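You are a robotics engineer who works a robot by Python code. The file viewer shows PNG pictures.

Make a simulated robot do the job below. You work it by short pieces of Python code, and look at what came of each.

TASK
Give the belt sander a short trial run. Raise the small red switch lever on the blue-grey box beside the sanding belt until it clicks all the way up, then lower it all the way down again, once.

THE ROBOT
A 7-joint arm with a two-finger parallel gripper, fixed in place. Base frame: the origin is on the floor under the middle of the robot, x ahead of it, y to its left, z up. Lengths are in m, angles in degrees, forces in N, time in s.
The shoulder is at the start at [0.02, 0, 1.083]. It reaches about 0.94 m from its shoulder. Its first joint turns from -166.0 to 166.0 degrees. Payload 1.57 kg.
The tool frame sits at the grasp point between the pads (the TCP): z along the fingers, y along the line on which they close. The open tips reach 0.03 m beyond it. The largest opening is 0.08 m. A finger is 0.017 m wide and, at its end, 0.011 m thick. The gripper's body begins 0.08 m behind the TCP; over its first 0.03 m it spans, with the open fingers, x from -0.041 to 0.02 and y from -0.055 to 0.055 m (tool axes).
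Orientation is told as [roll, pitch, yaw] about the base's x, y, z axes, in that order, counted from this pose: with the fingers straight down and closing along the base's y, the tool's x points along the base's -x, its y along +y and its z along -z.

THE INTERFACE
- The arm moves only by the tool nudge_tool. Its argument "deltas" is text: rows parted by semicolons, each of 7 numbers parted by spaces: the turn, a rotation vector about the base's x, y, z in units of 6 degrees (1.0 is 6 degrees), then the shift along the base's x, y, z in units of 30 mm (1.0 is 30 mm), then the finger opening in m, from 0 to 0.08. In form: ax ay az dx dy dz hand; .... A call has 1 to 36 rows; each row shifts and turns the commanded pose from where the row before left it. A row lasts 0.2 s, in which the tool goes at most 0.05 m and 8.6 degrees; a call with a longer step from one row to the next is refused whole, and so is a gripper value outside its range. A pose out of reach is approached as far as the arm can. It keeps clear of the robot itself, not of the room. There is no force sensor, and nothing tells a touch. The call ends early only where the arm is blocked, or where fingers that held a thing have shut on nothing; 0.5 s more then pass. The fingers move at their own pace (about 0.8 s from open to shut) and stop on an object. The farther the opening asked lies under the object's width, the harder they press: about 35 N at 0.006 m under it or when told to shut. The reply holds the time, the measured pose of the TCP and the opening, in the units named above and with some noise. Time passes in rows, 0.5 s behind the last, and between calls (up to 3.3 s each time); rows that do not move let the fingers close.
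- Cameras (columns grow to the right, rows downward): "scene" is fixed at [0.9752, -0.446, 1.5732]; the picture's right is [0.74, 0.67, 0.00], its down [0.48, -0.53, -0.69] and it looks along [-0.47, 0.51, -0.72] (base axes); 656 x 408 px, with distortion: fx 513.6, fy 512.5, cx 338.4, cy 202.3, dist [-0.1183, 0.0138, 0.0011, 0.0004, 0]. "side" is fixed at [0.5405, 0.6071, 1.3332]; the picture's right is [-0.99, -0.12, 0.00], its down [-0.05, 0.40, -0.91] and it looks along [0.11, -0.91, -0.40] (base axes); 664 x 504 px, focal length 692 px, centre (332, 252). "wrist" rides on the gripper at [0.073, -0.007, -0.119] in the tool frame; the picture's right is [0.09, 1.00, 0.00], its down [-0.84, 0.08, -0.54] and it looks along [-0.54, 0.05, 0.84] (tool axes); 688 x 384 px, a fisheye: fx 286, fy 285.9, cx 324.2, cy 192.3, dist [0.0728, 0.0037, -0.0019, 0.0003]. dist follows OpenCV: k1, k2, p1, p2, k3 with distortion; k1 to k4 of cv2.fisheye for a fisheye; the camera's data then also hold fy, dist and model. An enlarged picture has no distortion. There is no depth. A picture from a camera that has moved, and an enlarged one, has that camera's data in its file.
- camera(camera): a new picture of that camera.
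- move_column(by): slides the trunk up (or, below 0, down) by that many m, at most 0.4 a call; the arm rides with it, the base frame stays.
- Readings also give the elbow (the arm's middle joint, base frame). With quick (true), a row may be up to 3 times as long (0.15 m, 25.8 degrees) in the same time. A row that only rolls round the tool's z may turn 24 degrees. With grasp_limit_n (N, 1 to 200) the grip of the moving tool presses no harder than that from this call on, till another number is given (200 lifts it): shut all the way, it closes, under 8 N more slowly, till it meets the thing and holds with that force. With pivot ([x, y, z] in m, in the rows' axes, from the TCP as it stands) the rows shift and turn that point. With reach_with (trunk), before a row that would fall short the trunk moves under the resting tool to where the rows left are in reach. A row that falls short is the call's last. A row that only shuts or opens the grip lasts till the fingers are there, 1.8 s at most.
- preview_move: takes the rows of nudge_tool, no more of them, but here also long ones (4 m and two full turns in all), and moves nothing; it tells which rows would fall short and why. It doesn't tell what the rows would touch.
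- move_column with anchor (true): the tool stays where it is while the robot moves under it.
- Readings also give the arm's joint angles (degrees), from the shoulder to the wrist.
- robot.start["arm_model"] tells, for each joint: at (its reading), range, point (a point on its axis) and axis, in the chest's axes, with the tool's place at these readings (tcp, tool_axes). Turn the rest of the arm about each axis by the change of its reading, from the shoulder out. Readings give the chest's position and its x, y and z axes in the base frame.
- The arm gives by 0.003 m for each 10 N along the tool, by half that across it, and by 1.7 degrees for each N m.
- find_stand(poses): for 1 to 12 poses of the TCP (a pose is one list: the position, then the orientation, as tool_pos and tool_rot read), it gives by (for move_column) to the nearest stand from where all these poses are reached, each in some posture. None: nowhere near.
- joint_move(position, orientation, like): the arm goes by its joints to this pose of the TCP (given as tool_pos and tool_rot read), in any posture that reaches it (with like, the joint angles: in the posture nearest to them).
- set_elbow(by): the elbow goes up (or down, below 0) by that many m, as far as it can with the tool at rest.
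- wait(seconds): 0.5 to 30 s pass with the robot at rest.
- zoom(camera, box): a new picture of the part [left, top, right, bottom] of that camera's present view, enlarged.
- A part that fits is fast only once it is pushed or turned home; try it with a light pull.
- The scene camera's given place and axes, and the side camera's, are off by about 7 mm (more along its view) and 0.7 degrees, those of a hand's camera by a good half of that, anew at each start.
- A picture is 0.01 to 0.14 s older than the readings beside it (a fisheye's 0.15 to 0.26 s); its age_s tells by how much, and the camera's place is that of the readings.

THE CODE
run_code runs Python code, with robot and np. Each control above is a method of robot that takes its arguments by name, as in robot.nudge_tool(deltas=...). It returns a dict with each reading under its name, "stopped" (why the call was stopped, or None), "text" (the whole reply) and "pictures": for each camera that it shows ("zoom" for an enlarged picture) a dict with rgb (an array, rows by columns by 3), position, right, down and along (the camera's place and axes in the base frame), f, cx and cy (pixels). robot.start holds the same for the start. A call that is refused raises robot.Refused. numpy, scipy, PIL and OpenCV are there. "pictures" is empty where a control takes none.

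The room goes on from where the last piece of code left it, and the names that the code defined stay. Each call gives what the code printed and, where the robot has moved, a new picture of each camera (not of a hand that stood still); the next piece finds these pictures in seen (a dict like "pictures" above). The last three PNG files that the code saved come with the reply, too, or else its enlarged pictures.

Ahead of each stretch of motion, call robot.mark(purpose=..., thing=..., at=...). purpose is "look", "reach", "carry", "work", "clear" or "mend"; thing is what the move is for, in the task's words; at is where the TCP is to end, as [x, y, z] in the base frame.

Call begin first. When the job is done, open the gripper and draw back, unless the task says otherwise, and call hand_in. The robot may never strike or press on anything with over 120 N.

Request:
begin()

```text
The code runs in /workdir/runs/start0.
time: 0.0
tool_pos: [0.3513, -0.1578, 1.1153]
tool_rot: [-0.1, 0.0, 0.0]
grip_width: 0.0802
joint angles: [50.0, -0.9, 24.2, 113.8, 0.4, 67.0, -25.9]
elbow: [0.0492, -0.0103, 1.4427]
trunk travel left (down, up): [-0.098, 0.017]
chest position: [-0.0012, 0.0002, 1.0834]
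chest axes: [[1.0, 0.0, 0.0], [0.0, 1.0, 0.0], [0.0, 0.0, 1.0]]
at 0 s; pictures: scene, wrist, side
```

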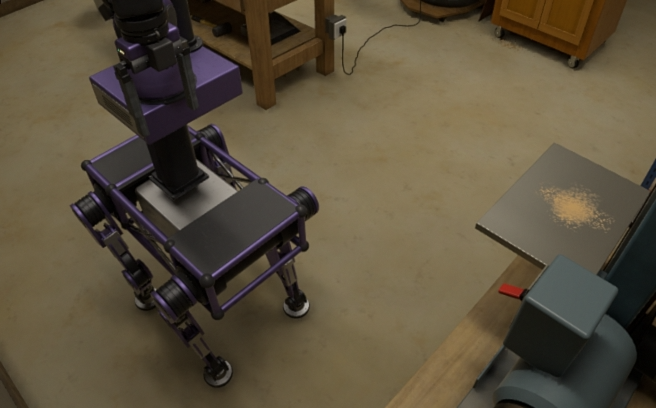

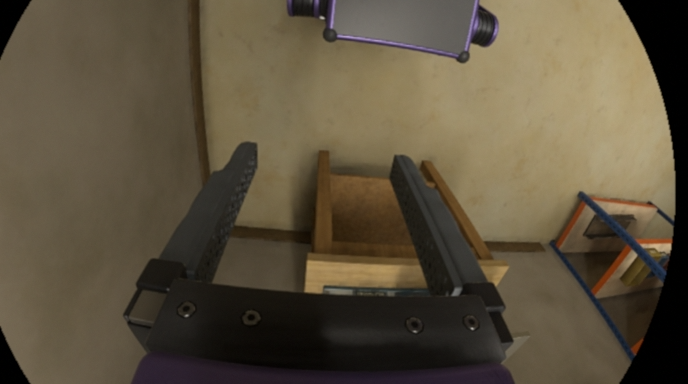

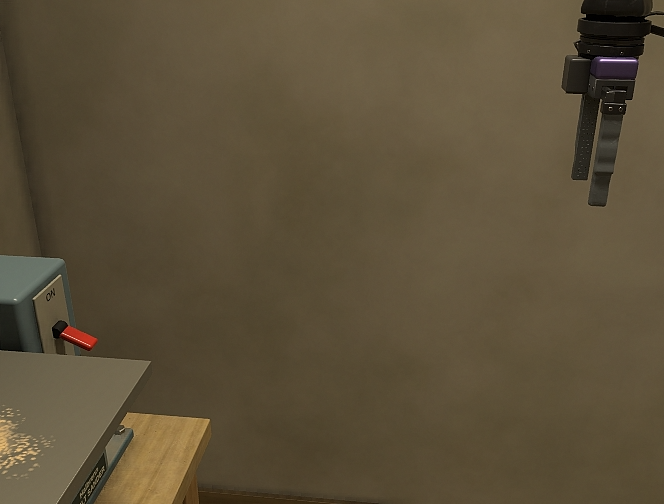

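```python
from PIL import Image
import cv2
print({k:(v if k!='pictures' else list(v)) for k,v in robot.start.items()})
for k,v in robot.start['pictures'].items():
    print(k,{a:b for a,b in v.items() if a!='rgb'})
z1=robot.zoom(camera='side',box=[10,260,130,380])['pictures']['zoom']
z2=robot.zoom(camera='scene',box=[470,240,580,350])['pictures']['zoom']
z3=robot.zoom(camera='scene',box=[400,130,656,408])['pictures']['zoom']
for i,z in enumerate([z1,z2,z3]):
    print({a:b for a,b in z.items() if a!='rgb'}, z['rgb'].shape)
    Image.fromarray(z['rgb']).save(f'z{i}.png')
```

```text
{'stopped': None, 'text': 'time: 0.0\ntool_pos: [0.3513, -0.1578, 1.1153]\ntool_rot: [-0.1, 0.0, 0.0]\ngrip_width: 0.0802\njoint angles: [50.0, -0.9, 24.2, 113.8, 0.4, 67.0, -25.9]\nelbow: [0.0492, -0.0103, 1.4427]\ntrunk travel left (down, up): [-0.098, 0.017]\nchest position: [-0.0012, 0.0002, 1.0834]\nchest axes: [[1.0, 0.0, 0.0], [0.0, 1.0, 0.0], [0.0, 0.0, 1.0]]', 'time': 0.0, 'tool_pos': [0.3513, -0.1578, 1.1153], 'tool_rot': [-0.1, 0.0, 0.0], 'grip_width': 0.0802, 'joint angles': [50.0, -0.9, 24.2, 113.8, 0.4, 67.0, -25.9], 'elbow': [0.0492, -0.0103, 1.4427], 'trunk travel left (down, up)': [-0.098, 0.017], 'chest position': [-0.0012, 0.0002, 1.0834], 'chest axes': [[1.0, 0.0, 0.0], [0.0, 1.0, 0.0], [0.0, 0.0, 1.0]], 'pictures': ['scene', 'wrist', 'side'], 'arm_model': {'at': [49.98, -0.86, 24.24, 113.82, 0.37, 66.97, -25.9], 'range': [[-164.0, 164.0], [-84.0, 118.0], [-147.0, 147.0], [2.0, 147.0], [-164.0, 164.0], [-115.0, 115.0], [-172.0, 172.0]], 'point': [[0.02, 0.0, -0.15], [0.02, 0.0, 0.0], [0.019, 0.0012, 0.108], [0.0489, -0.0115, 0.3605], [0.1544, -0.0624, 0.3498], [0.3515, -0.1581, 0.2566], [0.3515, -0.1581, 0.1866]], 'axis': [[0.0, 0.0, -1.0], [0.7659, 0.643, 0.0], [-0.0097,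 0.0115, 0.9999], [0.4345, 0.9007, -0.0062], [0.8278, -0.402, -0.3912], [0.4367, 0.8996, -0.0002], [-0.0002, -0.0001, -1.0]], 'slides': [False, False, False, False, False, False, False], 'tcp': [0.3514, -0.1582, 0.0316], 'tool_axes': [[-1.0, -0.0001, 0.0002], [-0.0001, 1.0, -0.0001], [-0.0002, -0.0001, -1.0]]}}
scene {'position': array([ 0.9752, -0.446 ,  1.5732]), 'right': array([0.7414, 0.671 , 0.    ]), 'down': array([ 0.4832, -0.5339, -0.6938]), 'along': array([-0.4656,  0.5144, -0.7201]), 'f': 513.6, 'cx': 338.4, 'cy': 202.3, 'fy': 512.5, 'dist': array([-0.1183,  0.0138,  0.0011,  0.0004,  0.    ]), 'model': 'radial', 'age_s': 0.061}
wrist {'position': array([ 0.2786, -0.166 ,  1.2347]), 'right': array([-9.250e-02,  9.957e-01,  1.000e-04]), 'down': array([0.8366, 0.0777, 0.5423]), 'along': array([ 0.54  ,  0.0502, -0.8402]), 'f': 286.0, 'cx': 324.2, 'cy': 192.3, 'fy': 285.9, 'dist': array([ 0.0728,  0.0037, -0.0019,  0.0003]), 'model': 'fisheye', 'age_s': 0.206}
side {'position': array([0.5405, 0.6071, 1.3332]), 'right': array([-0.9923, -0.1239,  0.    ]), 'down': array([-0.0501,  0.4012, -0.9146]), 'along': array([ 0.1133, -0.9076, -0.4044]), 'f': 692.4, 'cx': 332.0, 'cy': 252.0, 'age_s': 0.081}
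{'position': array([0.5405, 0.6071, 1.3332]), 'right': array([-0.9923, -0.1239,  0.    ]), 'down': array([-0.0501,  0.4012, -0.9146]), 'along': array([ 0.1133, -0.9076, -0.4044]), 'f': 2907.9, 'cx': 1394.4, 'cy': -33.6, 'age_s': 0.081} (504, 664, 3)
{'position': array([ 0.9752, -0.446 ,  1.5732]), 'right': array([0.7414, 0.671 , 0.    ]), 'down': array([ 0.4832, -0.5339, -0.6938]), 'along': array([-0.4656,  0.5144, -0.7201]), 'f': 1833.1, 'cx': -356.0, 'cy': -136.0, 'age_s': 0.061} (412, 656, 3)
{'position': array([ 0.9752, -0.446 ,  1.5732]), 'right': array([0.7414, 0.671 , 0.    ]), 'down': array([ 0.4832, -0.5339, -0.6938]), 'along': array([-0.4656,  0.5144, -0.7201]), 'f': 711.7, 'cx': 148.1, 'cy': 105.9, 'age_s': 0.061} (412, 656, 3)
at 0 s; pictures: z0.png, z1.png, z2.png
```

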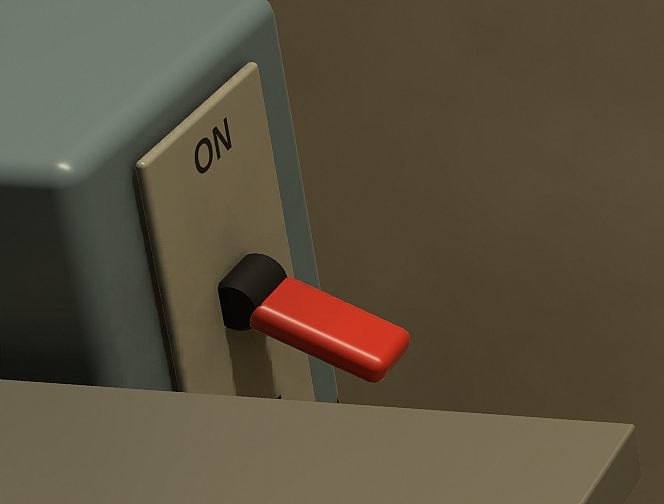

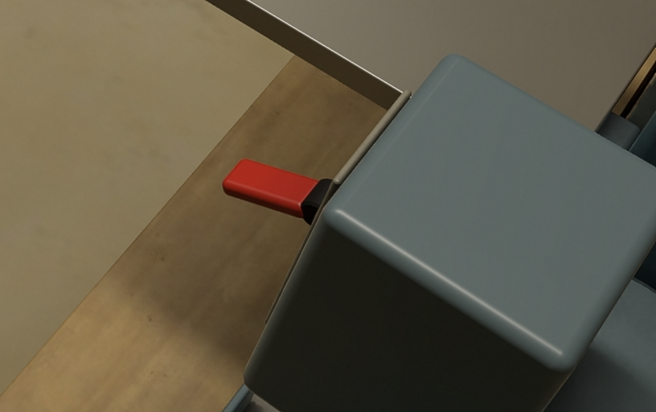

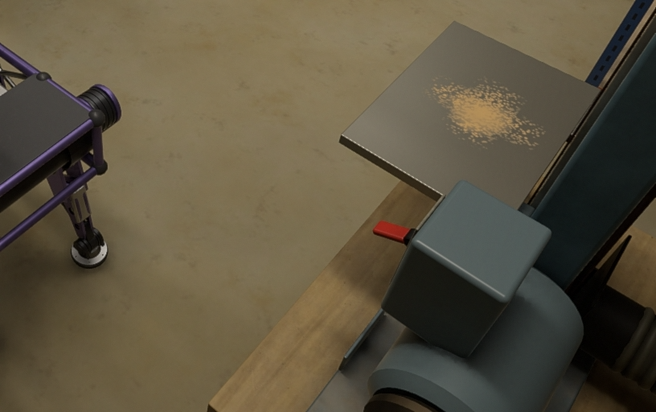

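```python
def ray(c,u,v):
    if 'dist' in c:
        K=np.array([[c['f'],0,c['cx']],[0,c.get('fy',c['f']),c['cy']],[0,0,1]])
        p=np.array([[[u,v]]],float)
        if c['model']=='fisheye': x,y=cv2.fisheye.undistortPoints(p,K,np.array(c['dist']))[0,0]
        else: x,y=cv2.undistortPoints(p,K,np.array(c['dist']))[0,0]
    else:
        x,y=(u-c['cx'])/c['f'],(v-c['cy'])/c['f']
    d=c['right']*x+c['down']*y+c['along']
    return np.array(c['position']),d/np.linalg.norm(d)
def tri(*rs):
    A=np.zeros((3,3));b=np.zeros(3)
    for p,d in rs:
        M=np.eye(3)-np.outer(d,d);A+=M;b+=M@p
    x=np.linalg.solve(A,b)
    return x,[round(float(np.linalg.norm(np.cross(x-p,d))),4) for p,d in rs]
def proj(c,P):
    q=np.array(P)-c['position'];q=np.array([q@c['right'],q@c['down'],q@c['along']])
    if 'dist' in c:
        K=np.array([[c['f'],0,c['cx']],[0,c.get('fy',c['f']),c['cy']],[0,0,1]])
        if c['model']=='fisheye': return cv2.fisheye.projectPoints(q.reshape(1,1,3),np.zeros(3),np.zeros(3),K,np.array(c['dist']))[0].ravel()
        return cv2.projectPoints(q.reshape(1,1,3),np.zeros(3),np.zeros(3),K,np.array(c['dist']))[0].ravel()
    return np.array([c['cx']+c['f']*q[0]/q[2],c['cy']+c['f']*q[1]/q[2]])
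np.set_printoptions(precision=4,suppress=True)
pairs={'tip +y top':((382,368),(243,160)),'tip -y top':((408,331),(224,183)),'root +y top':((258,307),(318,180)),'root -y top':((288,278),(301,205)),
'plate top +y':((141,162),(407,92)),'plate top -y':((253,63),(335,182)),'box corner +y':((65,168),(450,60))}
for k,(a,b) in pairs.items(): print(k,tri(ray(z1,*a),ray(z2,*b)))
print('table corner',tri(ray(z1,634,425),ray(z3,340,136)))
z4=robot.zoom(camera='side',box=[540,100,660,220])['pictures']['zoom']
z5=robot.zoom(camera='scene',box=[90,20,230,160])['pictures']['zoom']
z6=robot.zoom(camera='scene',box=[480,260,550,328])['pictures']['zoom']
for i,z in enumerate([z4,z5,z6]):
    Image.fromarray(z['rgb']).save(f'z{i}.png')
T=np.array(robot.start['tool_pos'])
for s in (1,-1):
    P=T+[0,s*0.04,-0.03]
    print(s,proj(z4,P),proj(z5,P))
```

```text
tip +y top (array([0.8648, 0.0326, 0.956 ]), [0.003, 0.003])
tip -y top (array([0.865 , 0.0169, 0.9571]), [0.0029, 0.0029])
root +y top (array([0.8942, 0.0322, 0.971 ]), [0.0028, 0.0028])
root -y top (array([0.8944, 0.0174, 0.9706]), [0.0032, 0.0032])
plate top +y (array([0.9059, 0.0508, 1.02  ]), [0.0034, 0.0034])
plate top -y (array([ 0.9054, -0.0031,  1.0195]), [0.0029, 0.0029])
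box corner +y (array([0.9123, 0.0688, 1.0275]), [0.003, 0.003])
table corner (array([0.7783, 0.0853, 0.9799]), [0.003, 0.003])
1 [365.1271 422.8076] [414.2306 287.5944]
-1 [302.4578 326.8305] [292.6503 353.3706]
at 0 s; pictures: z0.png, z1.png, z2.png
```

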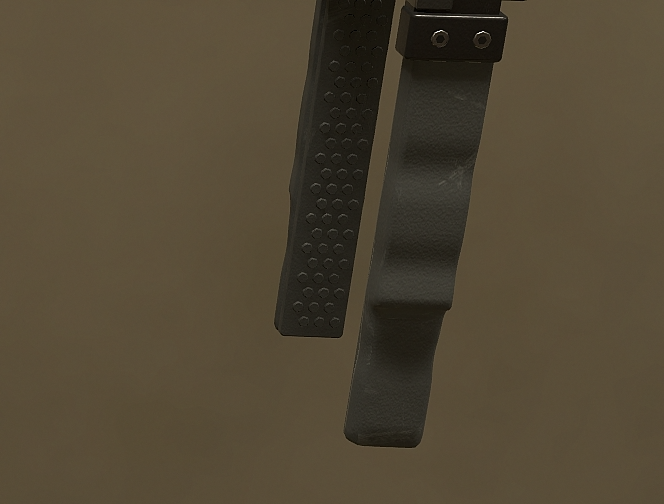

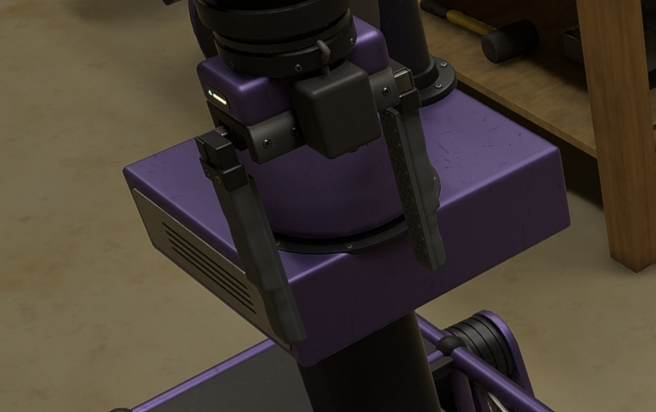

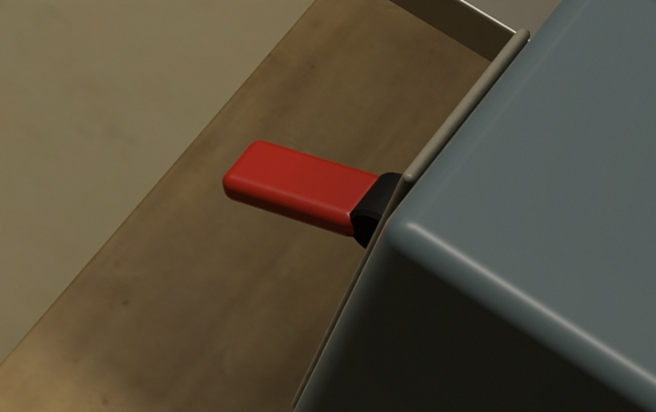

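```python
from scipy.spatial.transform import Rotation as Rot
print('bench corner',tri(ray(robot.start['pictures']['side'],211,419),ray(z3,208,405)))
R0=np.diag([-1.,1,-1])
def Rtool(rpy): return Rot.from_euler('xyz',rpy,degrees=True).as_matrix()@R0
R1=np.array([[0,-1,0],[0,0,-1],[1,0,0]],float).T
def rows_from(Ps,Rs,gs):
    out=[]
    for i in range(1,len(Ps)):
        rv=Rot.from_matrix(Rs[i]@Rs[i-1].T).as_rotvec(degrees=True)/6
        d=(Ps[i]-Ps[i-1])/0.03
        out.append(' '.join(f'{x:.4f}' for x in [*rv,*d,gs[i]]))
    return '; '.join(out)
Pa=np.array(robot.start['tool_pos']);Ra=Rtool(robot.start['tool_rot'])
Pb=np.array([0.79,0.024,0.958])
N=22
t=np.linspace(0,1,N+1); s=3*t**2-2*t**3
C1=Pa+[0.13,0.07,-0.03];C2=Pb-[0.14,0,0]
Ps=[(1-u)**3*Pa+3*u*(1-u)**2*C1+3*u*u*(1-u)*C2+u**3*Pb for u in s]
rv=Rot.from_matrix(R1@Ra.T).as_rotvec()
Rs=[Rot.from_rotvec(rv*u).as_matrix()@Ra for u in s]
G=0.034
gs=[0.08 if i<5 else max(G,0.08-(i-4)*0.0046) for i in range(N+1)]
rows=rows_from(Ps,Rs,gs)
print(rows)
print(robot.preview_move(deltas=rows)['text'])
print(robot.preview_move(deltas=rows+f'; 0 0 0 2.2 0 0 {G}; 0 0 0 0 0 1.4 {G}; 0 0 0 0 0 -1.9 {G}')['text'])
```

```text
bench corner (array([ 0.8072, -0.1568,  0.7279]), [0.0008, 0.0008])
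-0.0693 -0.0693 0.0695 0.0783 0.0422 -0.0184 0.0800; -0.1993 -0.1993 0.1997 0.2266 0.1230 -0.0567 0.0800; -0.3163 -0.3163 0.3169 0.3641 0.1998 -0.1011 0.0800; -0.4203 -0.4203 0.4210 0.4920 0.2733 -0.1542 0.0800; -0.5113 -0.5113 0.5122 0.6101 0.3426 -0.2152 0.0754; -0.5893 -0.5893 0.5903 0.7177 0.4052 -0.2808 0.0708; -0.6543 -0.6543 0.6554 0.8129 0.4581 -0.3460 0.0662; -0.7063 -0.7063 0.7075 0.8937 0.4980 -0.4047 0.0616; -0.7453 -0.7453 0.7466 0.9580 0.5218 -0.4511 0.0570; -0.7713 -0.7713 0.7726 1.0038 0.5273 -0.4801 0.0524; -0.7843 -0.7843 0.7857 1.0295 0.5136 -0.4884 0.0478; -0.7843 -0.7843 0.7857 1.0341 0.4813 -0.4745 0.0432; -0.7713 -0.7713 0.7726 1.0174 0.4324 -0.4394 0.0386; -0.7453 -0.7453 0.7466 0.9796 0.3706 -0.3863 0.0340; -0.7063 -0.7063 0.7075 0.9219 0.3007 -0.3202 0.0340; -0.6543 -0.6543 0.6554 0.8457 0.2285 -0.2476 0.0340; -0.5893 -0.5893 0.5903 0.7527 0.1599 -0.1757 0.0340; -0.5113 -0.5113 0.5122 0.6448 0.1001 -0.1113 0.0340; -0.4203 -0.4203 0.4210 0.5234 0.0534 -0.0600 0.0340; -0.3163 -0.3163 0.3169 0.3895 0.0221 -0.0250 0.0340; -0.1993 -0.1993 0.1997 0.2433 0.0056 -0.0064 0.0340; -0.0693 -0.0693 0.0695 0.0843 0.0004 -0.0005 0.0340
would fall short: row 18, 20 (row 18: joint 5 at its end (1 is at the shoulder); short by 0.014 m and 4.0 degrees; another posture of the arm reaches the last pose; with reach_with the robot looks for a place from which the rows are in reach)
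would fall short: row 18, 19, 20, 21, 22, 23, 24 (row 18: joint 5 at its end (1 is at the shoulder); short by 0.014 m and 4.0 degrees; another posture of the arm reaches the last pose; with reach_with the robot looks for a place from which the rows are in reach)
at 0 s; pictures: scene, wrist, side
```

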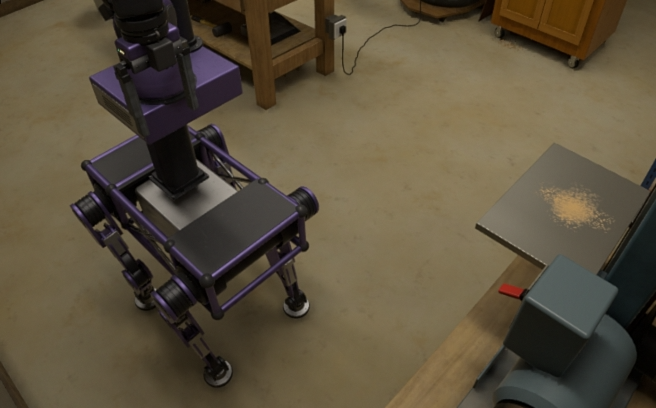

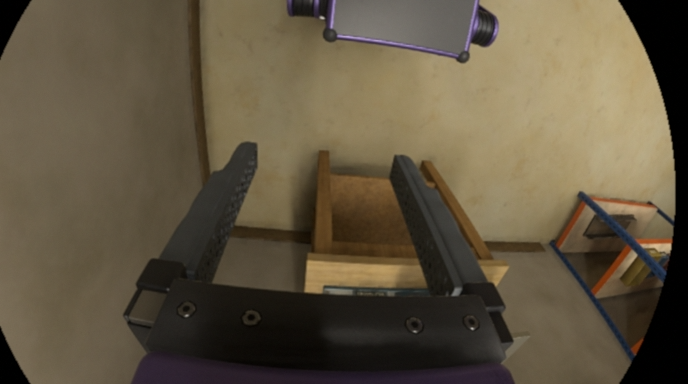

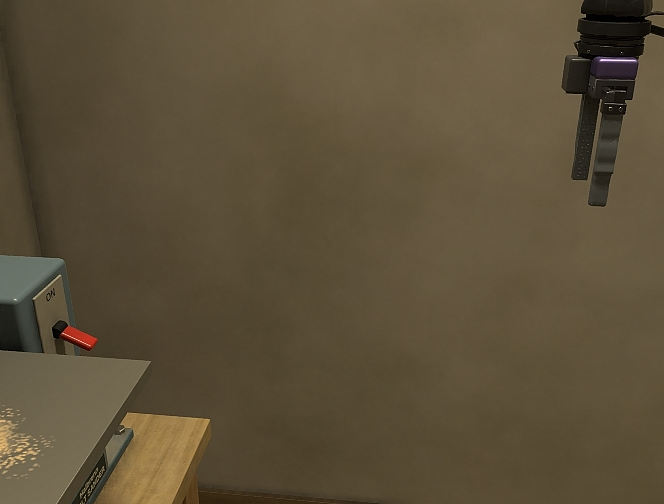

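```python
from scipy.optimize import least_squares
am=robot.start['arm_model'];chest=np.array(robot.start['chest position'])
def fk(q):
    R=np.eye(3);p=np.zeros(3);pts=[]
    for i in range(7):
        a=np.array(am['axis'][i]);a/=np.linalg.norm(a);c=np.array(am['point'][i])
        pts.append(R@c+p+chest)
        Ri=Rot.from_rotvec(a*np.radians(q[i]-am['at'][i])).as_matrix()
        p=p+R@(c-Ri@c);R=R@Ri
    return R@np.array(am['tcp'])+p+chest,R@np.array(am['tool_axes']).T,pts
q0=np.array(am['at']);rg=np.array(am['range'])
def ik(P,R,qs,qr,w=1e-4):
    def f(q):
        p,r,_=fk(q)
        return np.r_[(p-P)*10,Rot.from_matrix(r@R.T).as_rotvec()*3,w*(q-qr)]
    return least_squares(f,qs,bounds=(rg[:,0],rg[:,1])).x
for pitch in (0,10,20):
    Rp=Rot.from_euler('y',pitch,degrees=True).as_matrix()@R1
    for qs in ([0,60,0,80,0,-50,-90],[0,60,0,80,0,-50,90],[30,60,60,80,90,50,0],[30,60,60,80,-90,50,0]):
        q=ik(Pb,Rp,np.array(qs,float),q0)
        print(pitch,q.round(1),fk(q)[0],fk(q)[2][3])
```

```text
0 [  0.2  59.7   3.8  88.    2.  -57.8 -94.4] [0.79  0.024 0.958] [0.3478 0.0014 1.2339]
0 [ 41.1 118.  101.3  88.  -18.9 -42.5 166.7] [0.79  0.024 0.958] [ 0.284  -0.1844  0.9205]
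0 [ 40.1  92.8  74.1  88.  164.   50.6  20.9] [0.79  0.024 0.958] [ 0.3159 -0.2045  1.0557]
0 [ -38.9   79.   -57.4   88.  -164.    50.6  137.5] [0.79  0.024 0.958] [0.3159 0.2006 1.133 ]
10 [ -2.2  55.1   0.4  89.    3.5 -44.2 -92.4] [0.79  0.024 0.958] [0.3345 0.0127 1.2597]
10 [ 39.4 118.  107.5  89.   -0.5 -47.9 149.2] [0.79  0.024 0.958] [ 0.29   -0.1784  0.9239]
10 [ 39.7 118.  101.2  87.5 164.   46.  -15.4] [0.7906 0.0279 0.9443] [ 0.2884 -0.1778  0.9205]
10 [   5.3   55.7   15.7   87.8 -164.    43.5   66.3] [0.7924 0.0338 0.962 ] [ 0.3352 -0.0197  1.2579]
20 [ -6.5  52.   -5.9  87.6   2.2 -29.3 -86.6] [0.79  0.024 0.958] [0.3231 0.031  1.2768]
20 [ 40.2 104.8  98.7  87.6  17.5 -52.4 152.5] [0.79  0.024 0.958] [ 0.3086 -0.1984  0.9968]
20 [-33.8  64.4 -49.3  87.6 164.   32.9 146.5] [0.79  0.024 0.958] [0.3123 0.1637 1.2178]
20 [  33.7   70.6   59.3   87.6 -158.4   39.6   19.9] [0.79  0.024 0.958] [ 0.3235 -0.1659  1.1857]
at 0 s; pictures: none, as the robot has not moved
```

```python
qb=ik(Pb,R1,np.array([0,60,0,80,0,-50,-90.]),q0)
print(Rot.from_matrix(R1@R0.T).as_euler('xyz',degrees=True))
for u in np.linspace(0,1,11):
    p,r,pts=fk(q0+(qb-q0)*u);print(round(u,1),p,r[:,2],pts[3])
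F=[fk(q0+(qb-q0)*u) for u in s]
rows=rows_from([f[0] for f in F],[Rot.from_matrix(f[1]).as_matrix() for f in F],gs)
print(robot.preview_move(deltas=rows)['text'])
print(robot.preview_move(deltas=rows+f'; 0 0 0 2.2 0 0 {G}; 0 0 0 0 0 1.4 {G}; 0 0 0 0 0 -1.9 {G}')['text'])
print(rows)
```

```text
[-90.   0.  90.]
0.0 [ 0.3502 -0.158   1.115 ] [-0.0002 -0.0001 -1.    ] [ 0.0477 -0.0113  1.4439]
0.1 [ 0.4185 -0.1672  1.0958] [ 0.1674 -0.0257 -0.9856] [ 0.0749 -0.0367  1.4389]
0.2 [ 0.4857 -0.1696  1.0782] [ 0.3264 -0.0436 -0.9442] [ 0.1059 -0.0568  1.4299]
0.3 [ 0.55   -0.1655  1.0616] [ 0.4726 -0.0571 -0.8794] [ 0.1397 -0.0709  1.417 ]
0.4 [ 0.6093 -0.1553  1.0457] [ 0.6036 -0.068  -0.7944] [ 0.1749 -0.0787  1.4002]
0.5 [ 0.6624 -0.1392  1.0302] [ 0.7179 -0.0762 -0.692 ] [ 0.2102 -0.0798  1.3798]
0.6 [ 0.7077 -0.1173  1.015 ] [ 0.8145 -0.0803 -0.5746] [ 0.2445 -0.0745  1.3561]
0.7 [ 0.7442 -0.0897  1.0001] [ 0.8924 -0.0776 -0.4445] [ 0.2765 -0.0631  1.3294]
0.8 [ 0.7707 -0.0566  0.9857] [ 0.9506 -0.065  -0.3037] [ 0.3051 -0.0461  1.2998]
0.9 [ 0.7863 -0.0185  0.9717] [ 0.9872 -0.0397 -0.1545] [ 0.3291 -0.0243  1.2679]
1.0 [0.79  0.024 0.958] [ 1.  0. -0.] [0.3478 0.0014 1.2339]
every row is in reach
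every row is in reach
-0.0180 -0.0975 0.0974 0.1363 -0.0252 -0.0402 0.0800; -0.0550 -0.2787 0.2776 0.3926 -0.0675 -0.1141 0.0800; -0.0972 -0.4376 0.4332 0.6245 -0.0924 -0.1772 0.0800; -0.1484 -0.5730 0.5613 0.8300 -0.0954 -0.2286 0.0800; -0.2104 -0.6845 0.6601 1.0050 -0.0749 -0.2686 0.0754; -0.2836 -0.7725 0.7292 1.1441 -0.0319 -0.2985 0.0708; -0.3667 -0.8385 0.7691 1.2420 0.0306 -0.3201 0.0662; -0.4565 -0.8842 0.7818 1.2946 0.1085 -0.3351 0.0616; -0.5484 -0.9118 0.7704 1.3001 0.1971 -0.3449 0.0570; -0.6369 -0.9241 0.7389 1.2596 0.2914 -0.3501 0.0524; -0.7157 -0.9234 0.6918 1.1767 0.3860 -0.3505 0.0478; -0.7788 -0.9120 0.6336 1.0582 0.4754 -0.3455 0.0432; -0.8208 -0.8914 0.5684 0.9128 0.5537 -0.3348 0.0386; -0.8374 -0.8619 0.5000 0.7509 0.6151 -0.3182 0.0340; -0.8263 -0.8229 0.4313 0.5839 0.6537 -0.2962 0.0340; -0.7869 -0.7723 0.3644 0.4231 0.6647 -0.2696 0.0340; -0.7204 -0.7075 0.3008 0.2792 0.6446 -0.2389 0.0340; -0.6296 -0.6255 0.2410 0.1607 0.5920 -0.2046 0.0340; -0.5178 -0.5237 0.1849 0.0736 0.5075 -0.1667 0.0340; -0.3883 -0.4005 0.1317 0.0197 0.3931 -0.1249 0.0340; -0.2436 -0.2554 0.0798 -0.0036 0.2522 -0.0785 0.0340; -0.0845 -0.0894 0.0272 -0.0042 0.0885 -0.0273 0.0340
at 0 s; pictures: scene, wrist, side
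```

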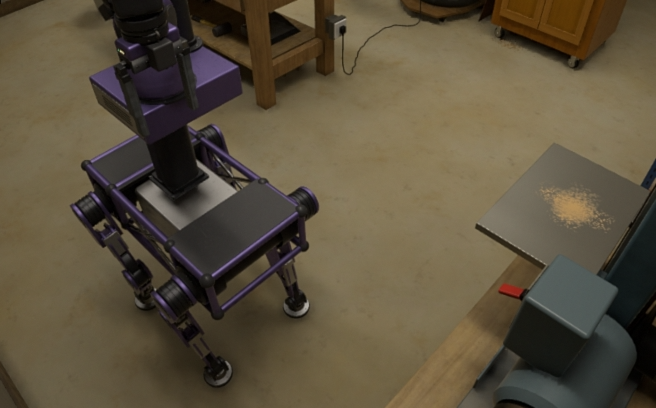

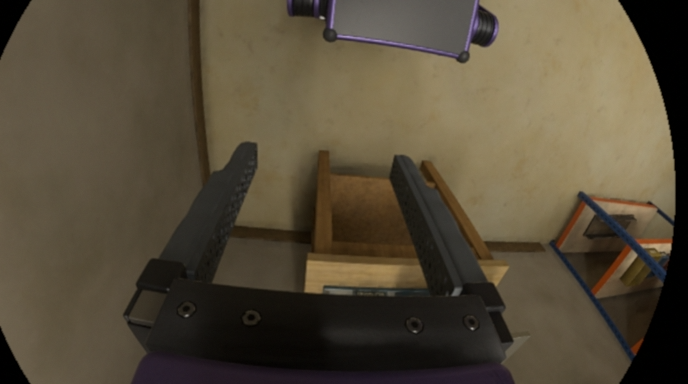

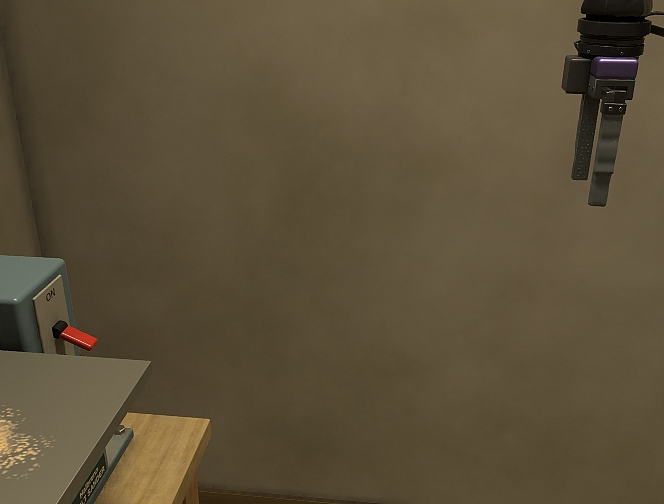

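```python
robot.mark(purpose='reach',thing='red switch lever',at=Pb.tolist())
r=robot.nudge_tool(deltas=rows);print(r['text'])
a1=robot.zoom(camera='side',box=[30,280,190,400])['pictures']['zoom']
a2=robot.zoom(camera='scene',box=[430,230,560,312])['pictures']['zoom']
a3=robot.zoom(camera='wrist',box=[250,60,400,190])['pictures']['zoom']
for i,z in enumerate([a1,a2,a3]): Image.fromarray(z['rgb']).save(f'z{i}.png')
```

```text
time: 4.9
tool_pos: [0.7918, 0.024, 0.9588]
tool_rot: [-90.2, -0.1, 90.1]
grip_width: 0.034
joint angles: [-17.4, 62.2, -21.7, 87.9, 7.7, -56.4, -75.0]
elbow: [0.3455, 0.0829, 1.22]
joints allow a turn about the tool's z of: [360.0, -180.0]
trunk travel left (down, up): [-0.098, 0.017]
chest position: [-0.0012, 0.0002, 1.0834]
chest axes: [[1.0, 0.0, 0.0], [0.0, 1.0, 0.0], [0.0, 0.0, 1.0]]
at 5 s; pictures: scene, wrist, side, z0.png, z1.png, z2.png
```

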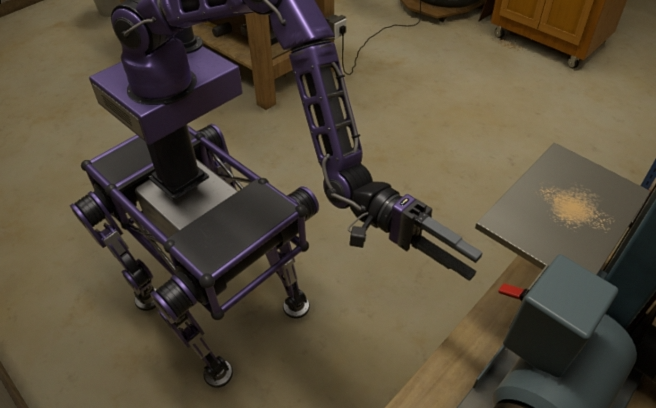

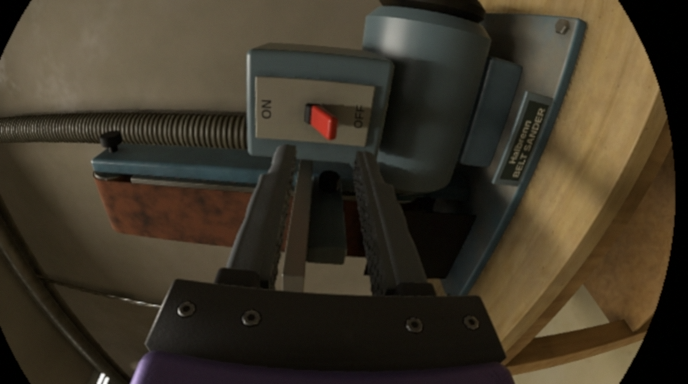

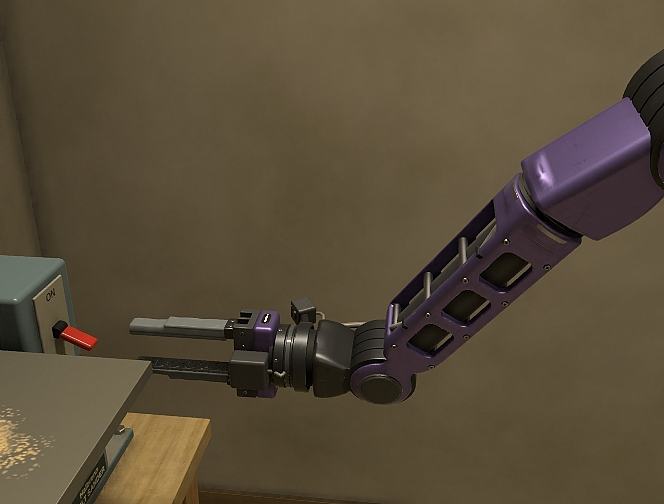

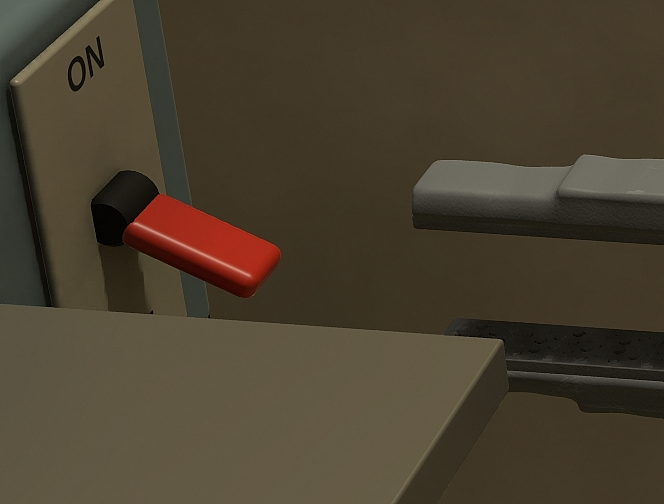

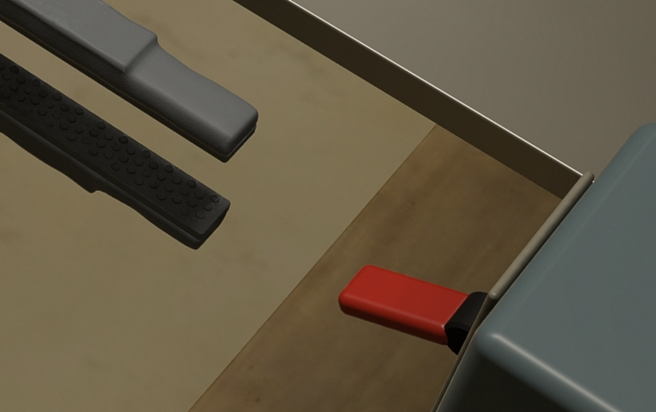

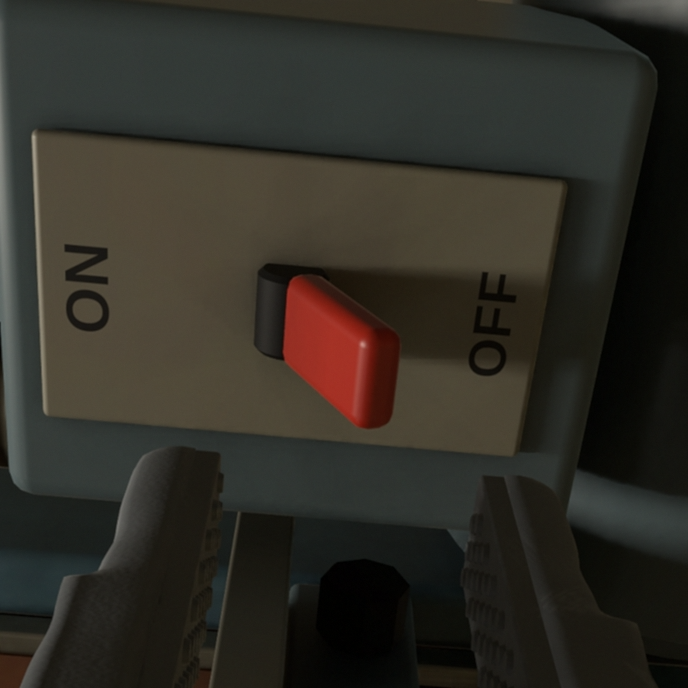

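```python
T=np.array(r['tool_pos']);Rt=Rtool(r['tool_rot'])
def ft(up,ys): return T+Rt@np.array([-ys*0.0075,-up*0.017,0.03])
obs={'side':(a1,[((1,1),(414,227)),((-1,-1),(457,319))]),
'scene':(a2,[((1,-1),(226,162)),((1,1),(255,128)),((-1,-1),(203,236)),((-1,1),(230,202))]),
'wrist':(a3,[((1,-1),(220,452)),((-1,-1),(483,476))])}
corr={}
for k,(c,L) in obs.items():
    vs=[]
    for f_,uv in L:
        P=ft(*f_);print(k,f_,proj(c,P),uv,np.array(uv)-proj(c,P))
        p,d=ray(c,*uv);e=(P-p)/np.linalg.norm(P-p);vs.append(np.cross(d,e))
    corr[k]=Rot.from_rotvec(np.mean(vs,0)).as_matrix();print(np.degrees(np.mean(vs,0)))
def fix(c,k):
    c=dict(c)
    for a in('right','down','along'):c[a]=corr[k]@c[a]
    return c
Z1,Z2,A3=fix(z1,'side'),fix(z2,'scene'),fix(a3,'wrist')
wr={'plate top +y':(44,415),'plate top -y':(33,130),'tip +y top':(360,424),'tip -y top':(367,334),'root +y top':(284,358),'root -y top':(290,279)}
for k,(a,b) in pairs.items():
    print(k,tri(ray(Z1,*a),ray(Z2,*b)), tri(ray(Z1,*a),ray(Z2,*b),ray(A3,*wr[k])) if k in wr else '')
def onplane(rr,ax,val):
    p,d=rr;return p+d*(val-p[ax])/d[ax]
for uv in [(44,415),(33,130),(568,181),(518,455)]: print(onplane(ray(A3,*uv),0,0.905))
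print('table corner',tri(ray(Z1,634,425),ray(fix(z3,'scene'),340,136)))
```

```text
side (1, 1) [399.0194 223.0021] (414, 227) [14.9806  3.9979]
side (-1, -1) [437.9395 309.7464] (457, 319) [19.0605  9.2536]
[-0.0967 -0.2096  0.2536]
scene (1, -1) [215.2553 178.913 ] (226, 162) [ 10.7447 -16.913 ]
scene (1, 1) [241.8056 148.9887] (255, 128) [ 13.1944 -20.9887]
scene (-1, -1) [194.5541 245.579 ] (203, 236) [ 8.4459 -9.579 ]
scene (-1, 1) [220.4697 215.9372] (230, 202) [  9.5303 -13.9372]
[-0.4026 -0.0414  0.0688]
wrist (1, -1) [217.5361 462.4689] (220, 452) [  2.4639 -10.4689]
wrist (-1, -1) [472.5815 483.9016] (483, 476) [10.4185 -7.9016]
[ 0.1195 -0.231   0.441 ]
tip +y top (array([0.868, 0.028, 0.955]), [0.0003, 0.0003]) (array([0.8676, 0.0289, 0.9556]), [0.0002, 0.0012, 0.0011])
tip -y top (array([0.8682, 0.0123, 0.9562]), [0.0004, 0.0004]) (array([0.8678, 0.0133, 0.9564]), [0.0005, 0.001, 0.001])
root +y top (array([0.8973, 0.0279, 0.9701]), [0.0007, 0.0007]) (array([0.8969, 0.029 , 0.9703]), [0.0008, 0.0012, 0.001])
root -y top (array([0.8976, 0.0131, 0.9698]), [0.0002, 0.0002]) (array([0.8972, 0.0141, 0.97  ]), [0.0004, 0.001, 0.001])
plate top +y (array([0.909 , 0.0466, 1.0192]), [0.0001, 0.0001]) (array([0.9081, 0.0487, 1.0189]), [0.0012, 0.0016, 0.0018])
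plate top -y (array([ 0.9085, -0.0073,  1.0191]), [0.0006, 0.0006]) (array([ 0.908 , -0.0057,  1.0187]), [0.0012, 0.0013, 0.0014])
box corner +y (array([0.9153, 0.0648, 1.0266]), [0.0006, 0.0006]) 
[0.905  0.0493 1.0183]
[ 0.905  -0.0048  1.0178]
[ 0.905  -0.0048  0.9214]
[0.905  0.0492 0.9214]
table corner (array([0.7814, 0.08  , 0.9784]), [0.0002, 0.0002])
at 5 s; pictures: none, as the robot has not moved
```

```python
def redpts(c,near):
    im=c['rgb'].astype(float)
    m=((im[...,0]>2.1*im[...,1])&(im[...,0]>40)).astype(np.uint8)
    m=cv2.morphologyEx(m,cv2.MORPH_CLOSE,np.ones((9,9),np.uint8))
    n,lab,st,ce=cv2.connectedComponentsWithStats(m)
    u=proj(c,near)
    ids=[i for i in range(1,n) if st[i,4]>400]
    i=min(ids,key=lambda i:np.linalg.norm(ce[i]-u))
    v,uu=np.nonzero(lab==i);return np.c_[uu,v].astype(float)
ang=np.radians(np.arange(0,360,10));D=np.c_[np.cos(ang),np.sin(ang)]
def support(c,px,py,pz,th,s0,L,w,t,rad):
    a=np.array([-np.cos(np.radians(th)),0,np.sin(np.radians(th))]);n=np.array([a[2],0,-a[0]])
    out=[]
    for s_ in(s0+rad,L-rad):
        for y in(-1,1):
            for k in(-1,1):
                P=np.array([px,py+y*(w-rad),pz])+a*s_+n*k*(t-rad)
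                out.append(D@proj(c,P)+rad*c['f']/((P-c['position'])@c['along']))
    return np.max(out,0)
cams=[Z1,fix(z6,'scene'),A3]
S=[(redpts(c,[0.88,0.021,0.96])@D.T).max(0) for c in cams]
def res(x): return np.concatenate([support(c,0.905,*x[:8])+D@x[8+2*i:10+2*i]-s_ for i,(c,s_) in enumerate(zip(cams,S))]+[x[8:]*0.3])
sol=least_squares(res,[0.021,0.970,-26,0.005,0.045,0.009,0.0035,0.002]+[0]*6,x_scale=[.001,.001,1,.001,.001,.001,.001,.001]+[1]*6,loss='soft_l1')
print(sol.x,np.std(sol.fun))
# hub's near face in the side picture
for uv in [(219,288),(222,322),(240,330),(235,289),(254,310)]: print(onplane(ray(Z1,*uv),1,0.0305))
```

```text
[  0.0226   0.9706 -25.2959   0.0061   0.0405   0.0083   0.0004   0.002
   1.9512  -3.8237  -8.758    5.704   -1.7377   0.351 ] 1.5296006064626195
[0.9058 0.0305 0.9764]
[0.9067 0.0305 0.9667]
[0.9024 0.0305 0.9648]
[0.9017 0.0305 0.9764]
[0.8977 0.0305 0.9708]
at 5 s; pictures: none, as the robot has not moved
```

```python
def overlay(c,near):
    im=c['rgb'].copy();p=redpts(c,near).astype(np.int32)
    cv2.polylines(im,[cv2.convexHull(p)],True,(0,255,0),1)
    x,y=p.mean(0).astype(int);im=np.pad(im,((150,150),(150,150),(0,0)))
    return im[y+20:y+280,x+20:x+280]
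Image.fromarray(np.hstack([overlay(c,[0.88,0.021,0.96]) for c in cams])).resize((1560,520)).save('o.png')
def res(x): return np.concatenate([support(c,0.904,*x[:8])+D@x[8+2*i:10+2*i]-s_ for i,(c,s_) in enumerate(zip(cams,S))]+[x[8:]*0.3])
sol=least_squares(res,[0.021,0.970,-26,0.005,0.042,0.009,0.003,0.002]+[0]*6,x_scale=[.001,.001,1,.001,.001,.001,.001,.001]+[1]*6,bounds=([0,0.9,-40,0,0.03,0.005,0.0025,0.001]+[-30]*6,[0.05,1,0,0.01,0.06,0.012,0.005,0.0025]+[30]*6))
print(sol.x,np.std(sol.fun))
```

```text
[  0.0226   0.97   -25.567    0.0054   0.0394   0.0082   0.0034   0.0017
   1.2928  -4.8229  -8.9091   4.8127  -3.6736   0.865 ] 1.4447090712396662
at 5 s; pictures: o.png
```

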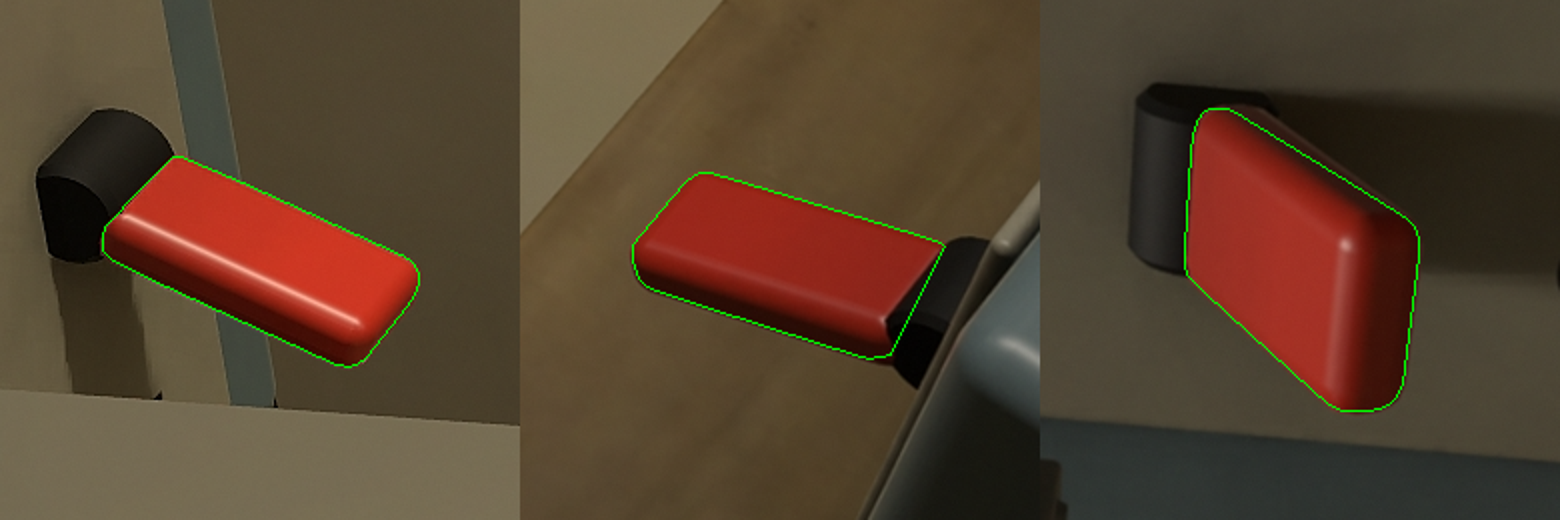

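```python
def line(P,n,g=G):
    global r
    d=np.array(P)-np.array(r['tool_pos'])
    t=np.linspace(0,1,n+1);s=np.diff(3*t**2-2*t**3)
    gg=np.broadcast_to(g,(n,))
    r=robot.nudge_tool(deltas='; '.join('0 0 0 '+' '.join(f'{x:.4f}' for x in d*k/0.03)+f' {h:.4f}' for k,h in zip(s,gg)))
    print(r['text'])
def look():
    b1=robot.zoom(camera='side',box=[10,260,130,380])['pictures']['zoom']
    b2=robot.zoom(camera='scene',box=[470,240,580,350])['pictures']['zoom']
    b3=robot.zoom(camera='wrist',box=[250,80,400,210])['pictures']['zoom']
    for i,z in enumerate([b1,b2,b3]): Image.fromarray(z['rgb']).save(f'z{i}.png')
    return b1,b2,b3
P=[0.850,0.022,0.958]
robot.mark(purpose='reach',thing='red switch lever',at=P)
line(P,6)
B=look()
```

```text
time: 6.5
tool_pos: [0.8495, 0.0208, 0.9568]
tool_rot: [-90.2, -0.1, 90.1]
grip_width: 0.034
joint angles: [-14.5, 68.7, -21.7, 71.7, 7.9, -47.3, -75.0]
elbow: [0.3623, 0.0723, 1.1835]
joints allow a turn about the tool's z of: [360.0, -190.0]
trunk travel left (down, up): [-0.098, 0.017]
chest position: [-0.0012, 0.0001, 1.0834]
chest axes: [[1.0, 0.0, 0.0], [0.0, 1.0, 0.0001], [0.0, -0.0001, 1.0]]
at 7 s; pictures: scene, wrist, side, z0.png, z1.png, z2.png
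```

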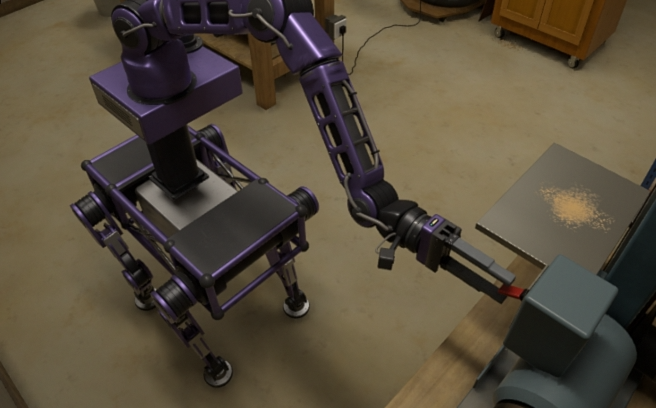

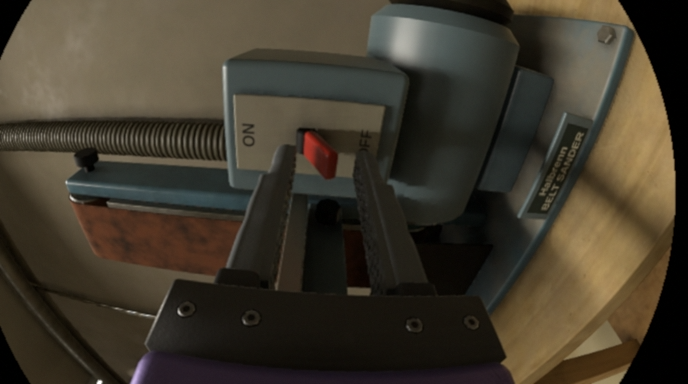

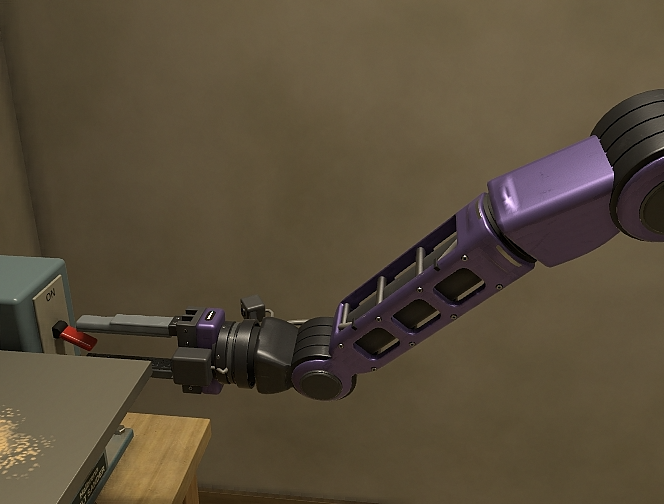

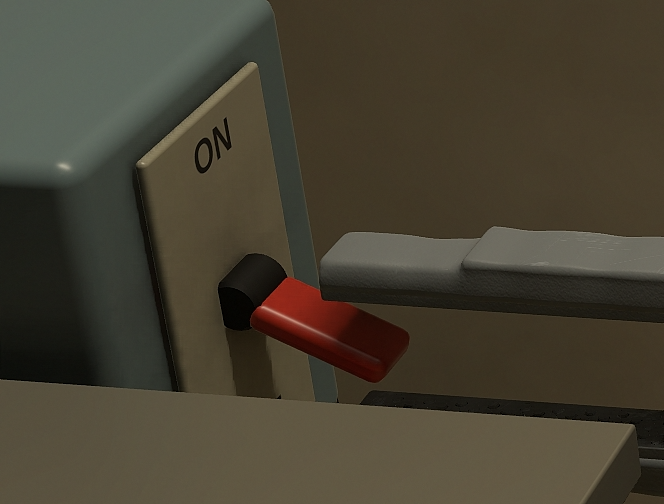

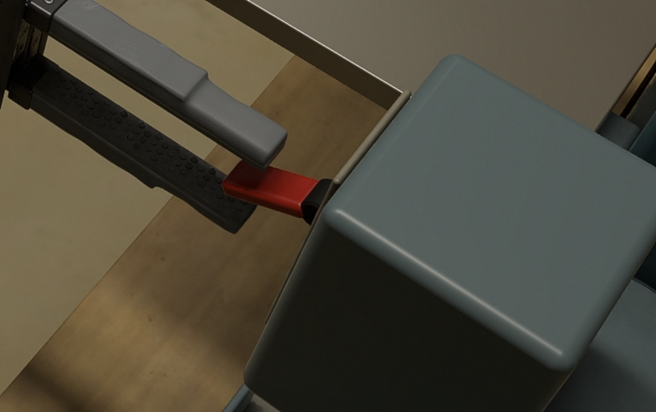

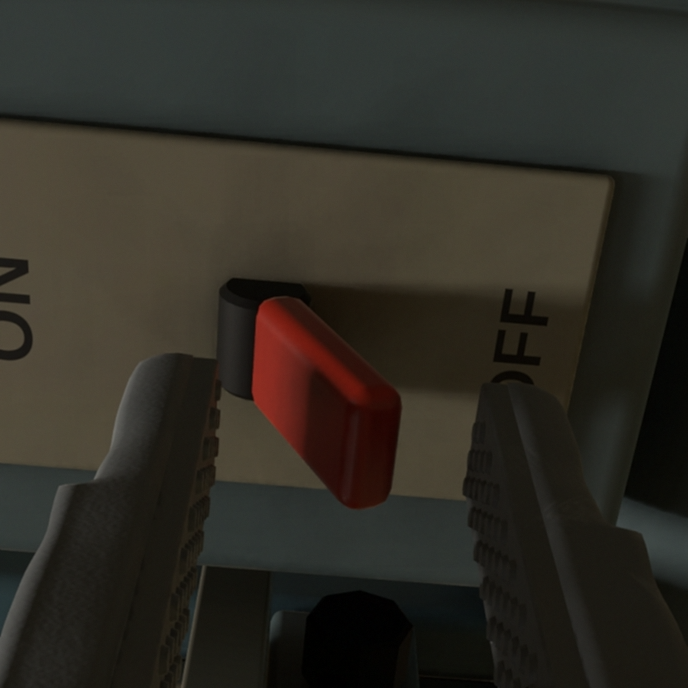

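```python
P=[0.850,0.0215,0.993]
robot.mark(purpose='work',thing='red switch lever',at=P)
line(P,8)
B=look()
def lever_angle(b1):
    c=fix(b1,'side');s_=(redpts(c,[0.88,0.021,0.97])@D.T).max(0);x=sol.x
    f=lambda th:support(c,0.904,x[0],x[1],th[0],*x[3:8])+D@x[8:10]-s_
    o=min([least_squares(f,[a],loss='cauchy') for a in(-25,0,25)],key=lambda o:o.cost)
    return o.x,np.median(abs(o.fun))
print(lever_angle(z1),lever_angle(B[0]))
```

```text
time: 8.4
tool_pos: [0.8499, 0.0238, 0.9938]
tool_rot: [-90.1, -0.1, 90.1]
grip_width: 0.034
joint angles: [-15.1, 64.6, -22.2, 73.4, 6.7, -44.8, -74.6]
elbow: [0.3511, 0.0752, 1.2066]
joints allow a turn about the tool's z of: [360.0, -200.0]
trunk travel left (down, up): [-0.098, 0.017]
chest position: [-0.0012, 0.0002, 1.0834]
chest axes: [[1.0, 0.0, 0.0], [0.0, 1.0, 0.0], [0.0, 0.0, 1.0]]
(array([-25.4721]), np.float64(1.1154549500389948)) (array([24.4201]), np.float64(0.9747582015726124))
at 9 s; pictures: scene, wrist, side, z0.png, z1.png, z2.png
```

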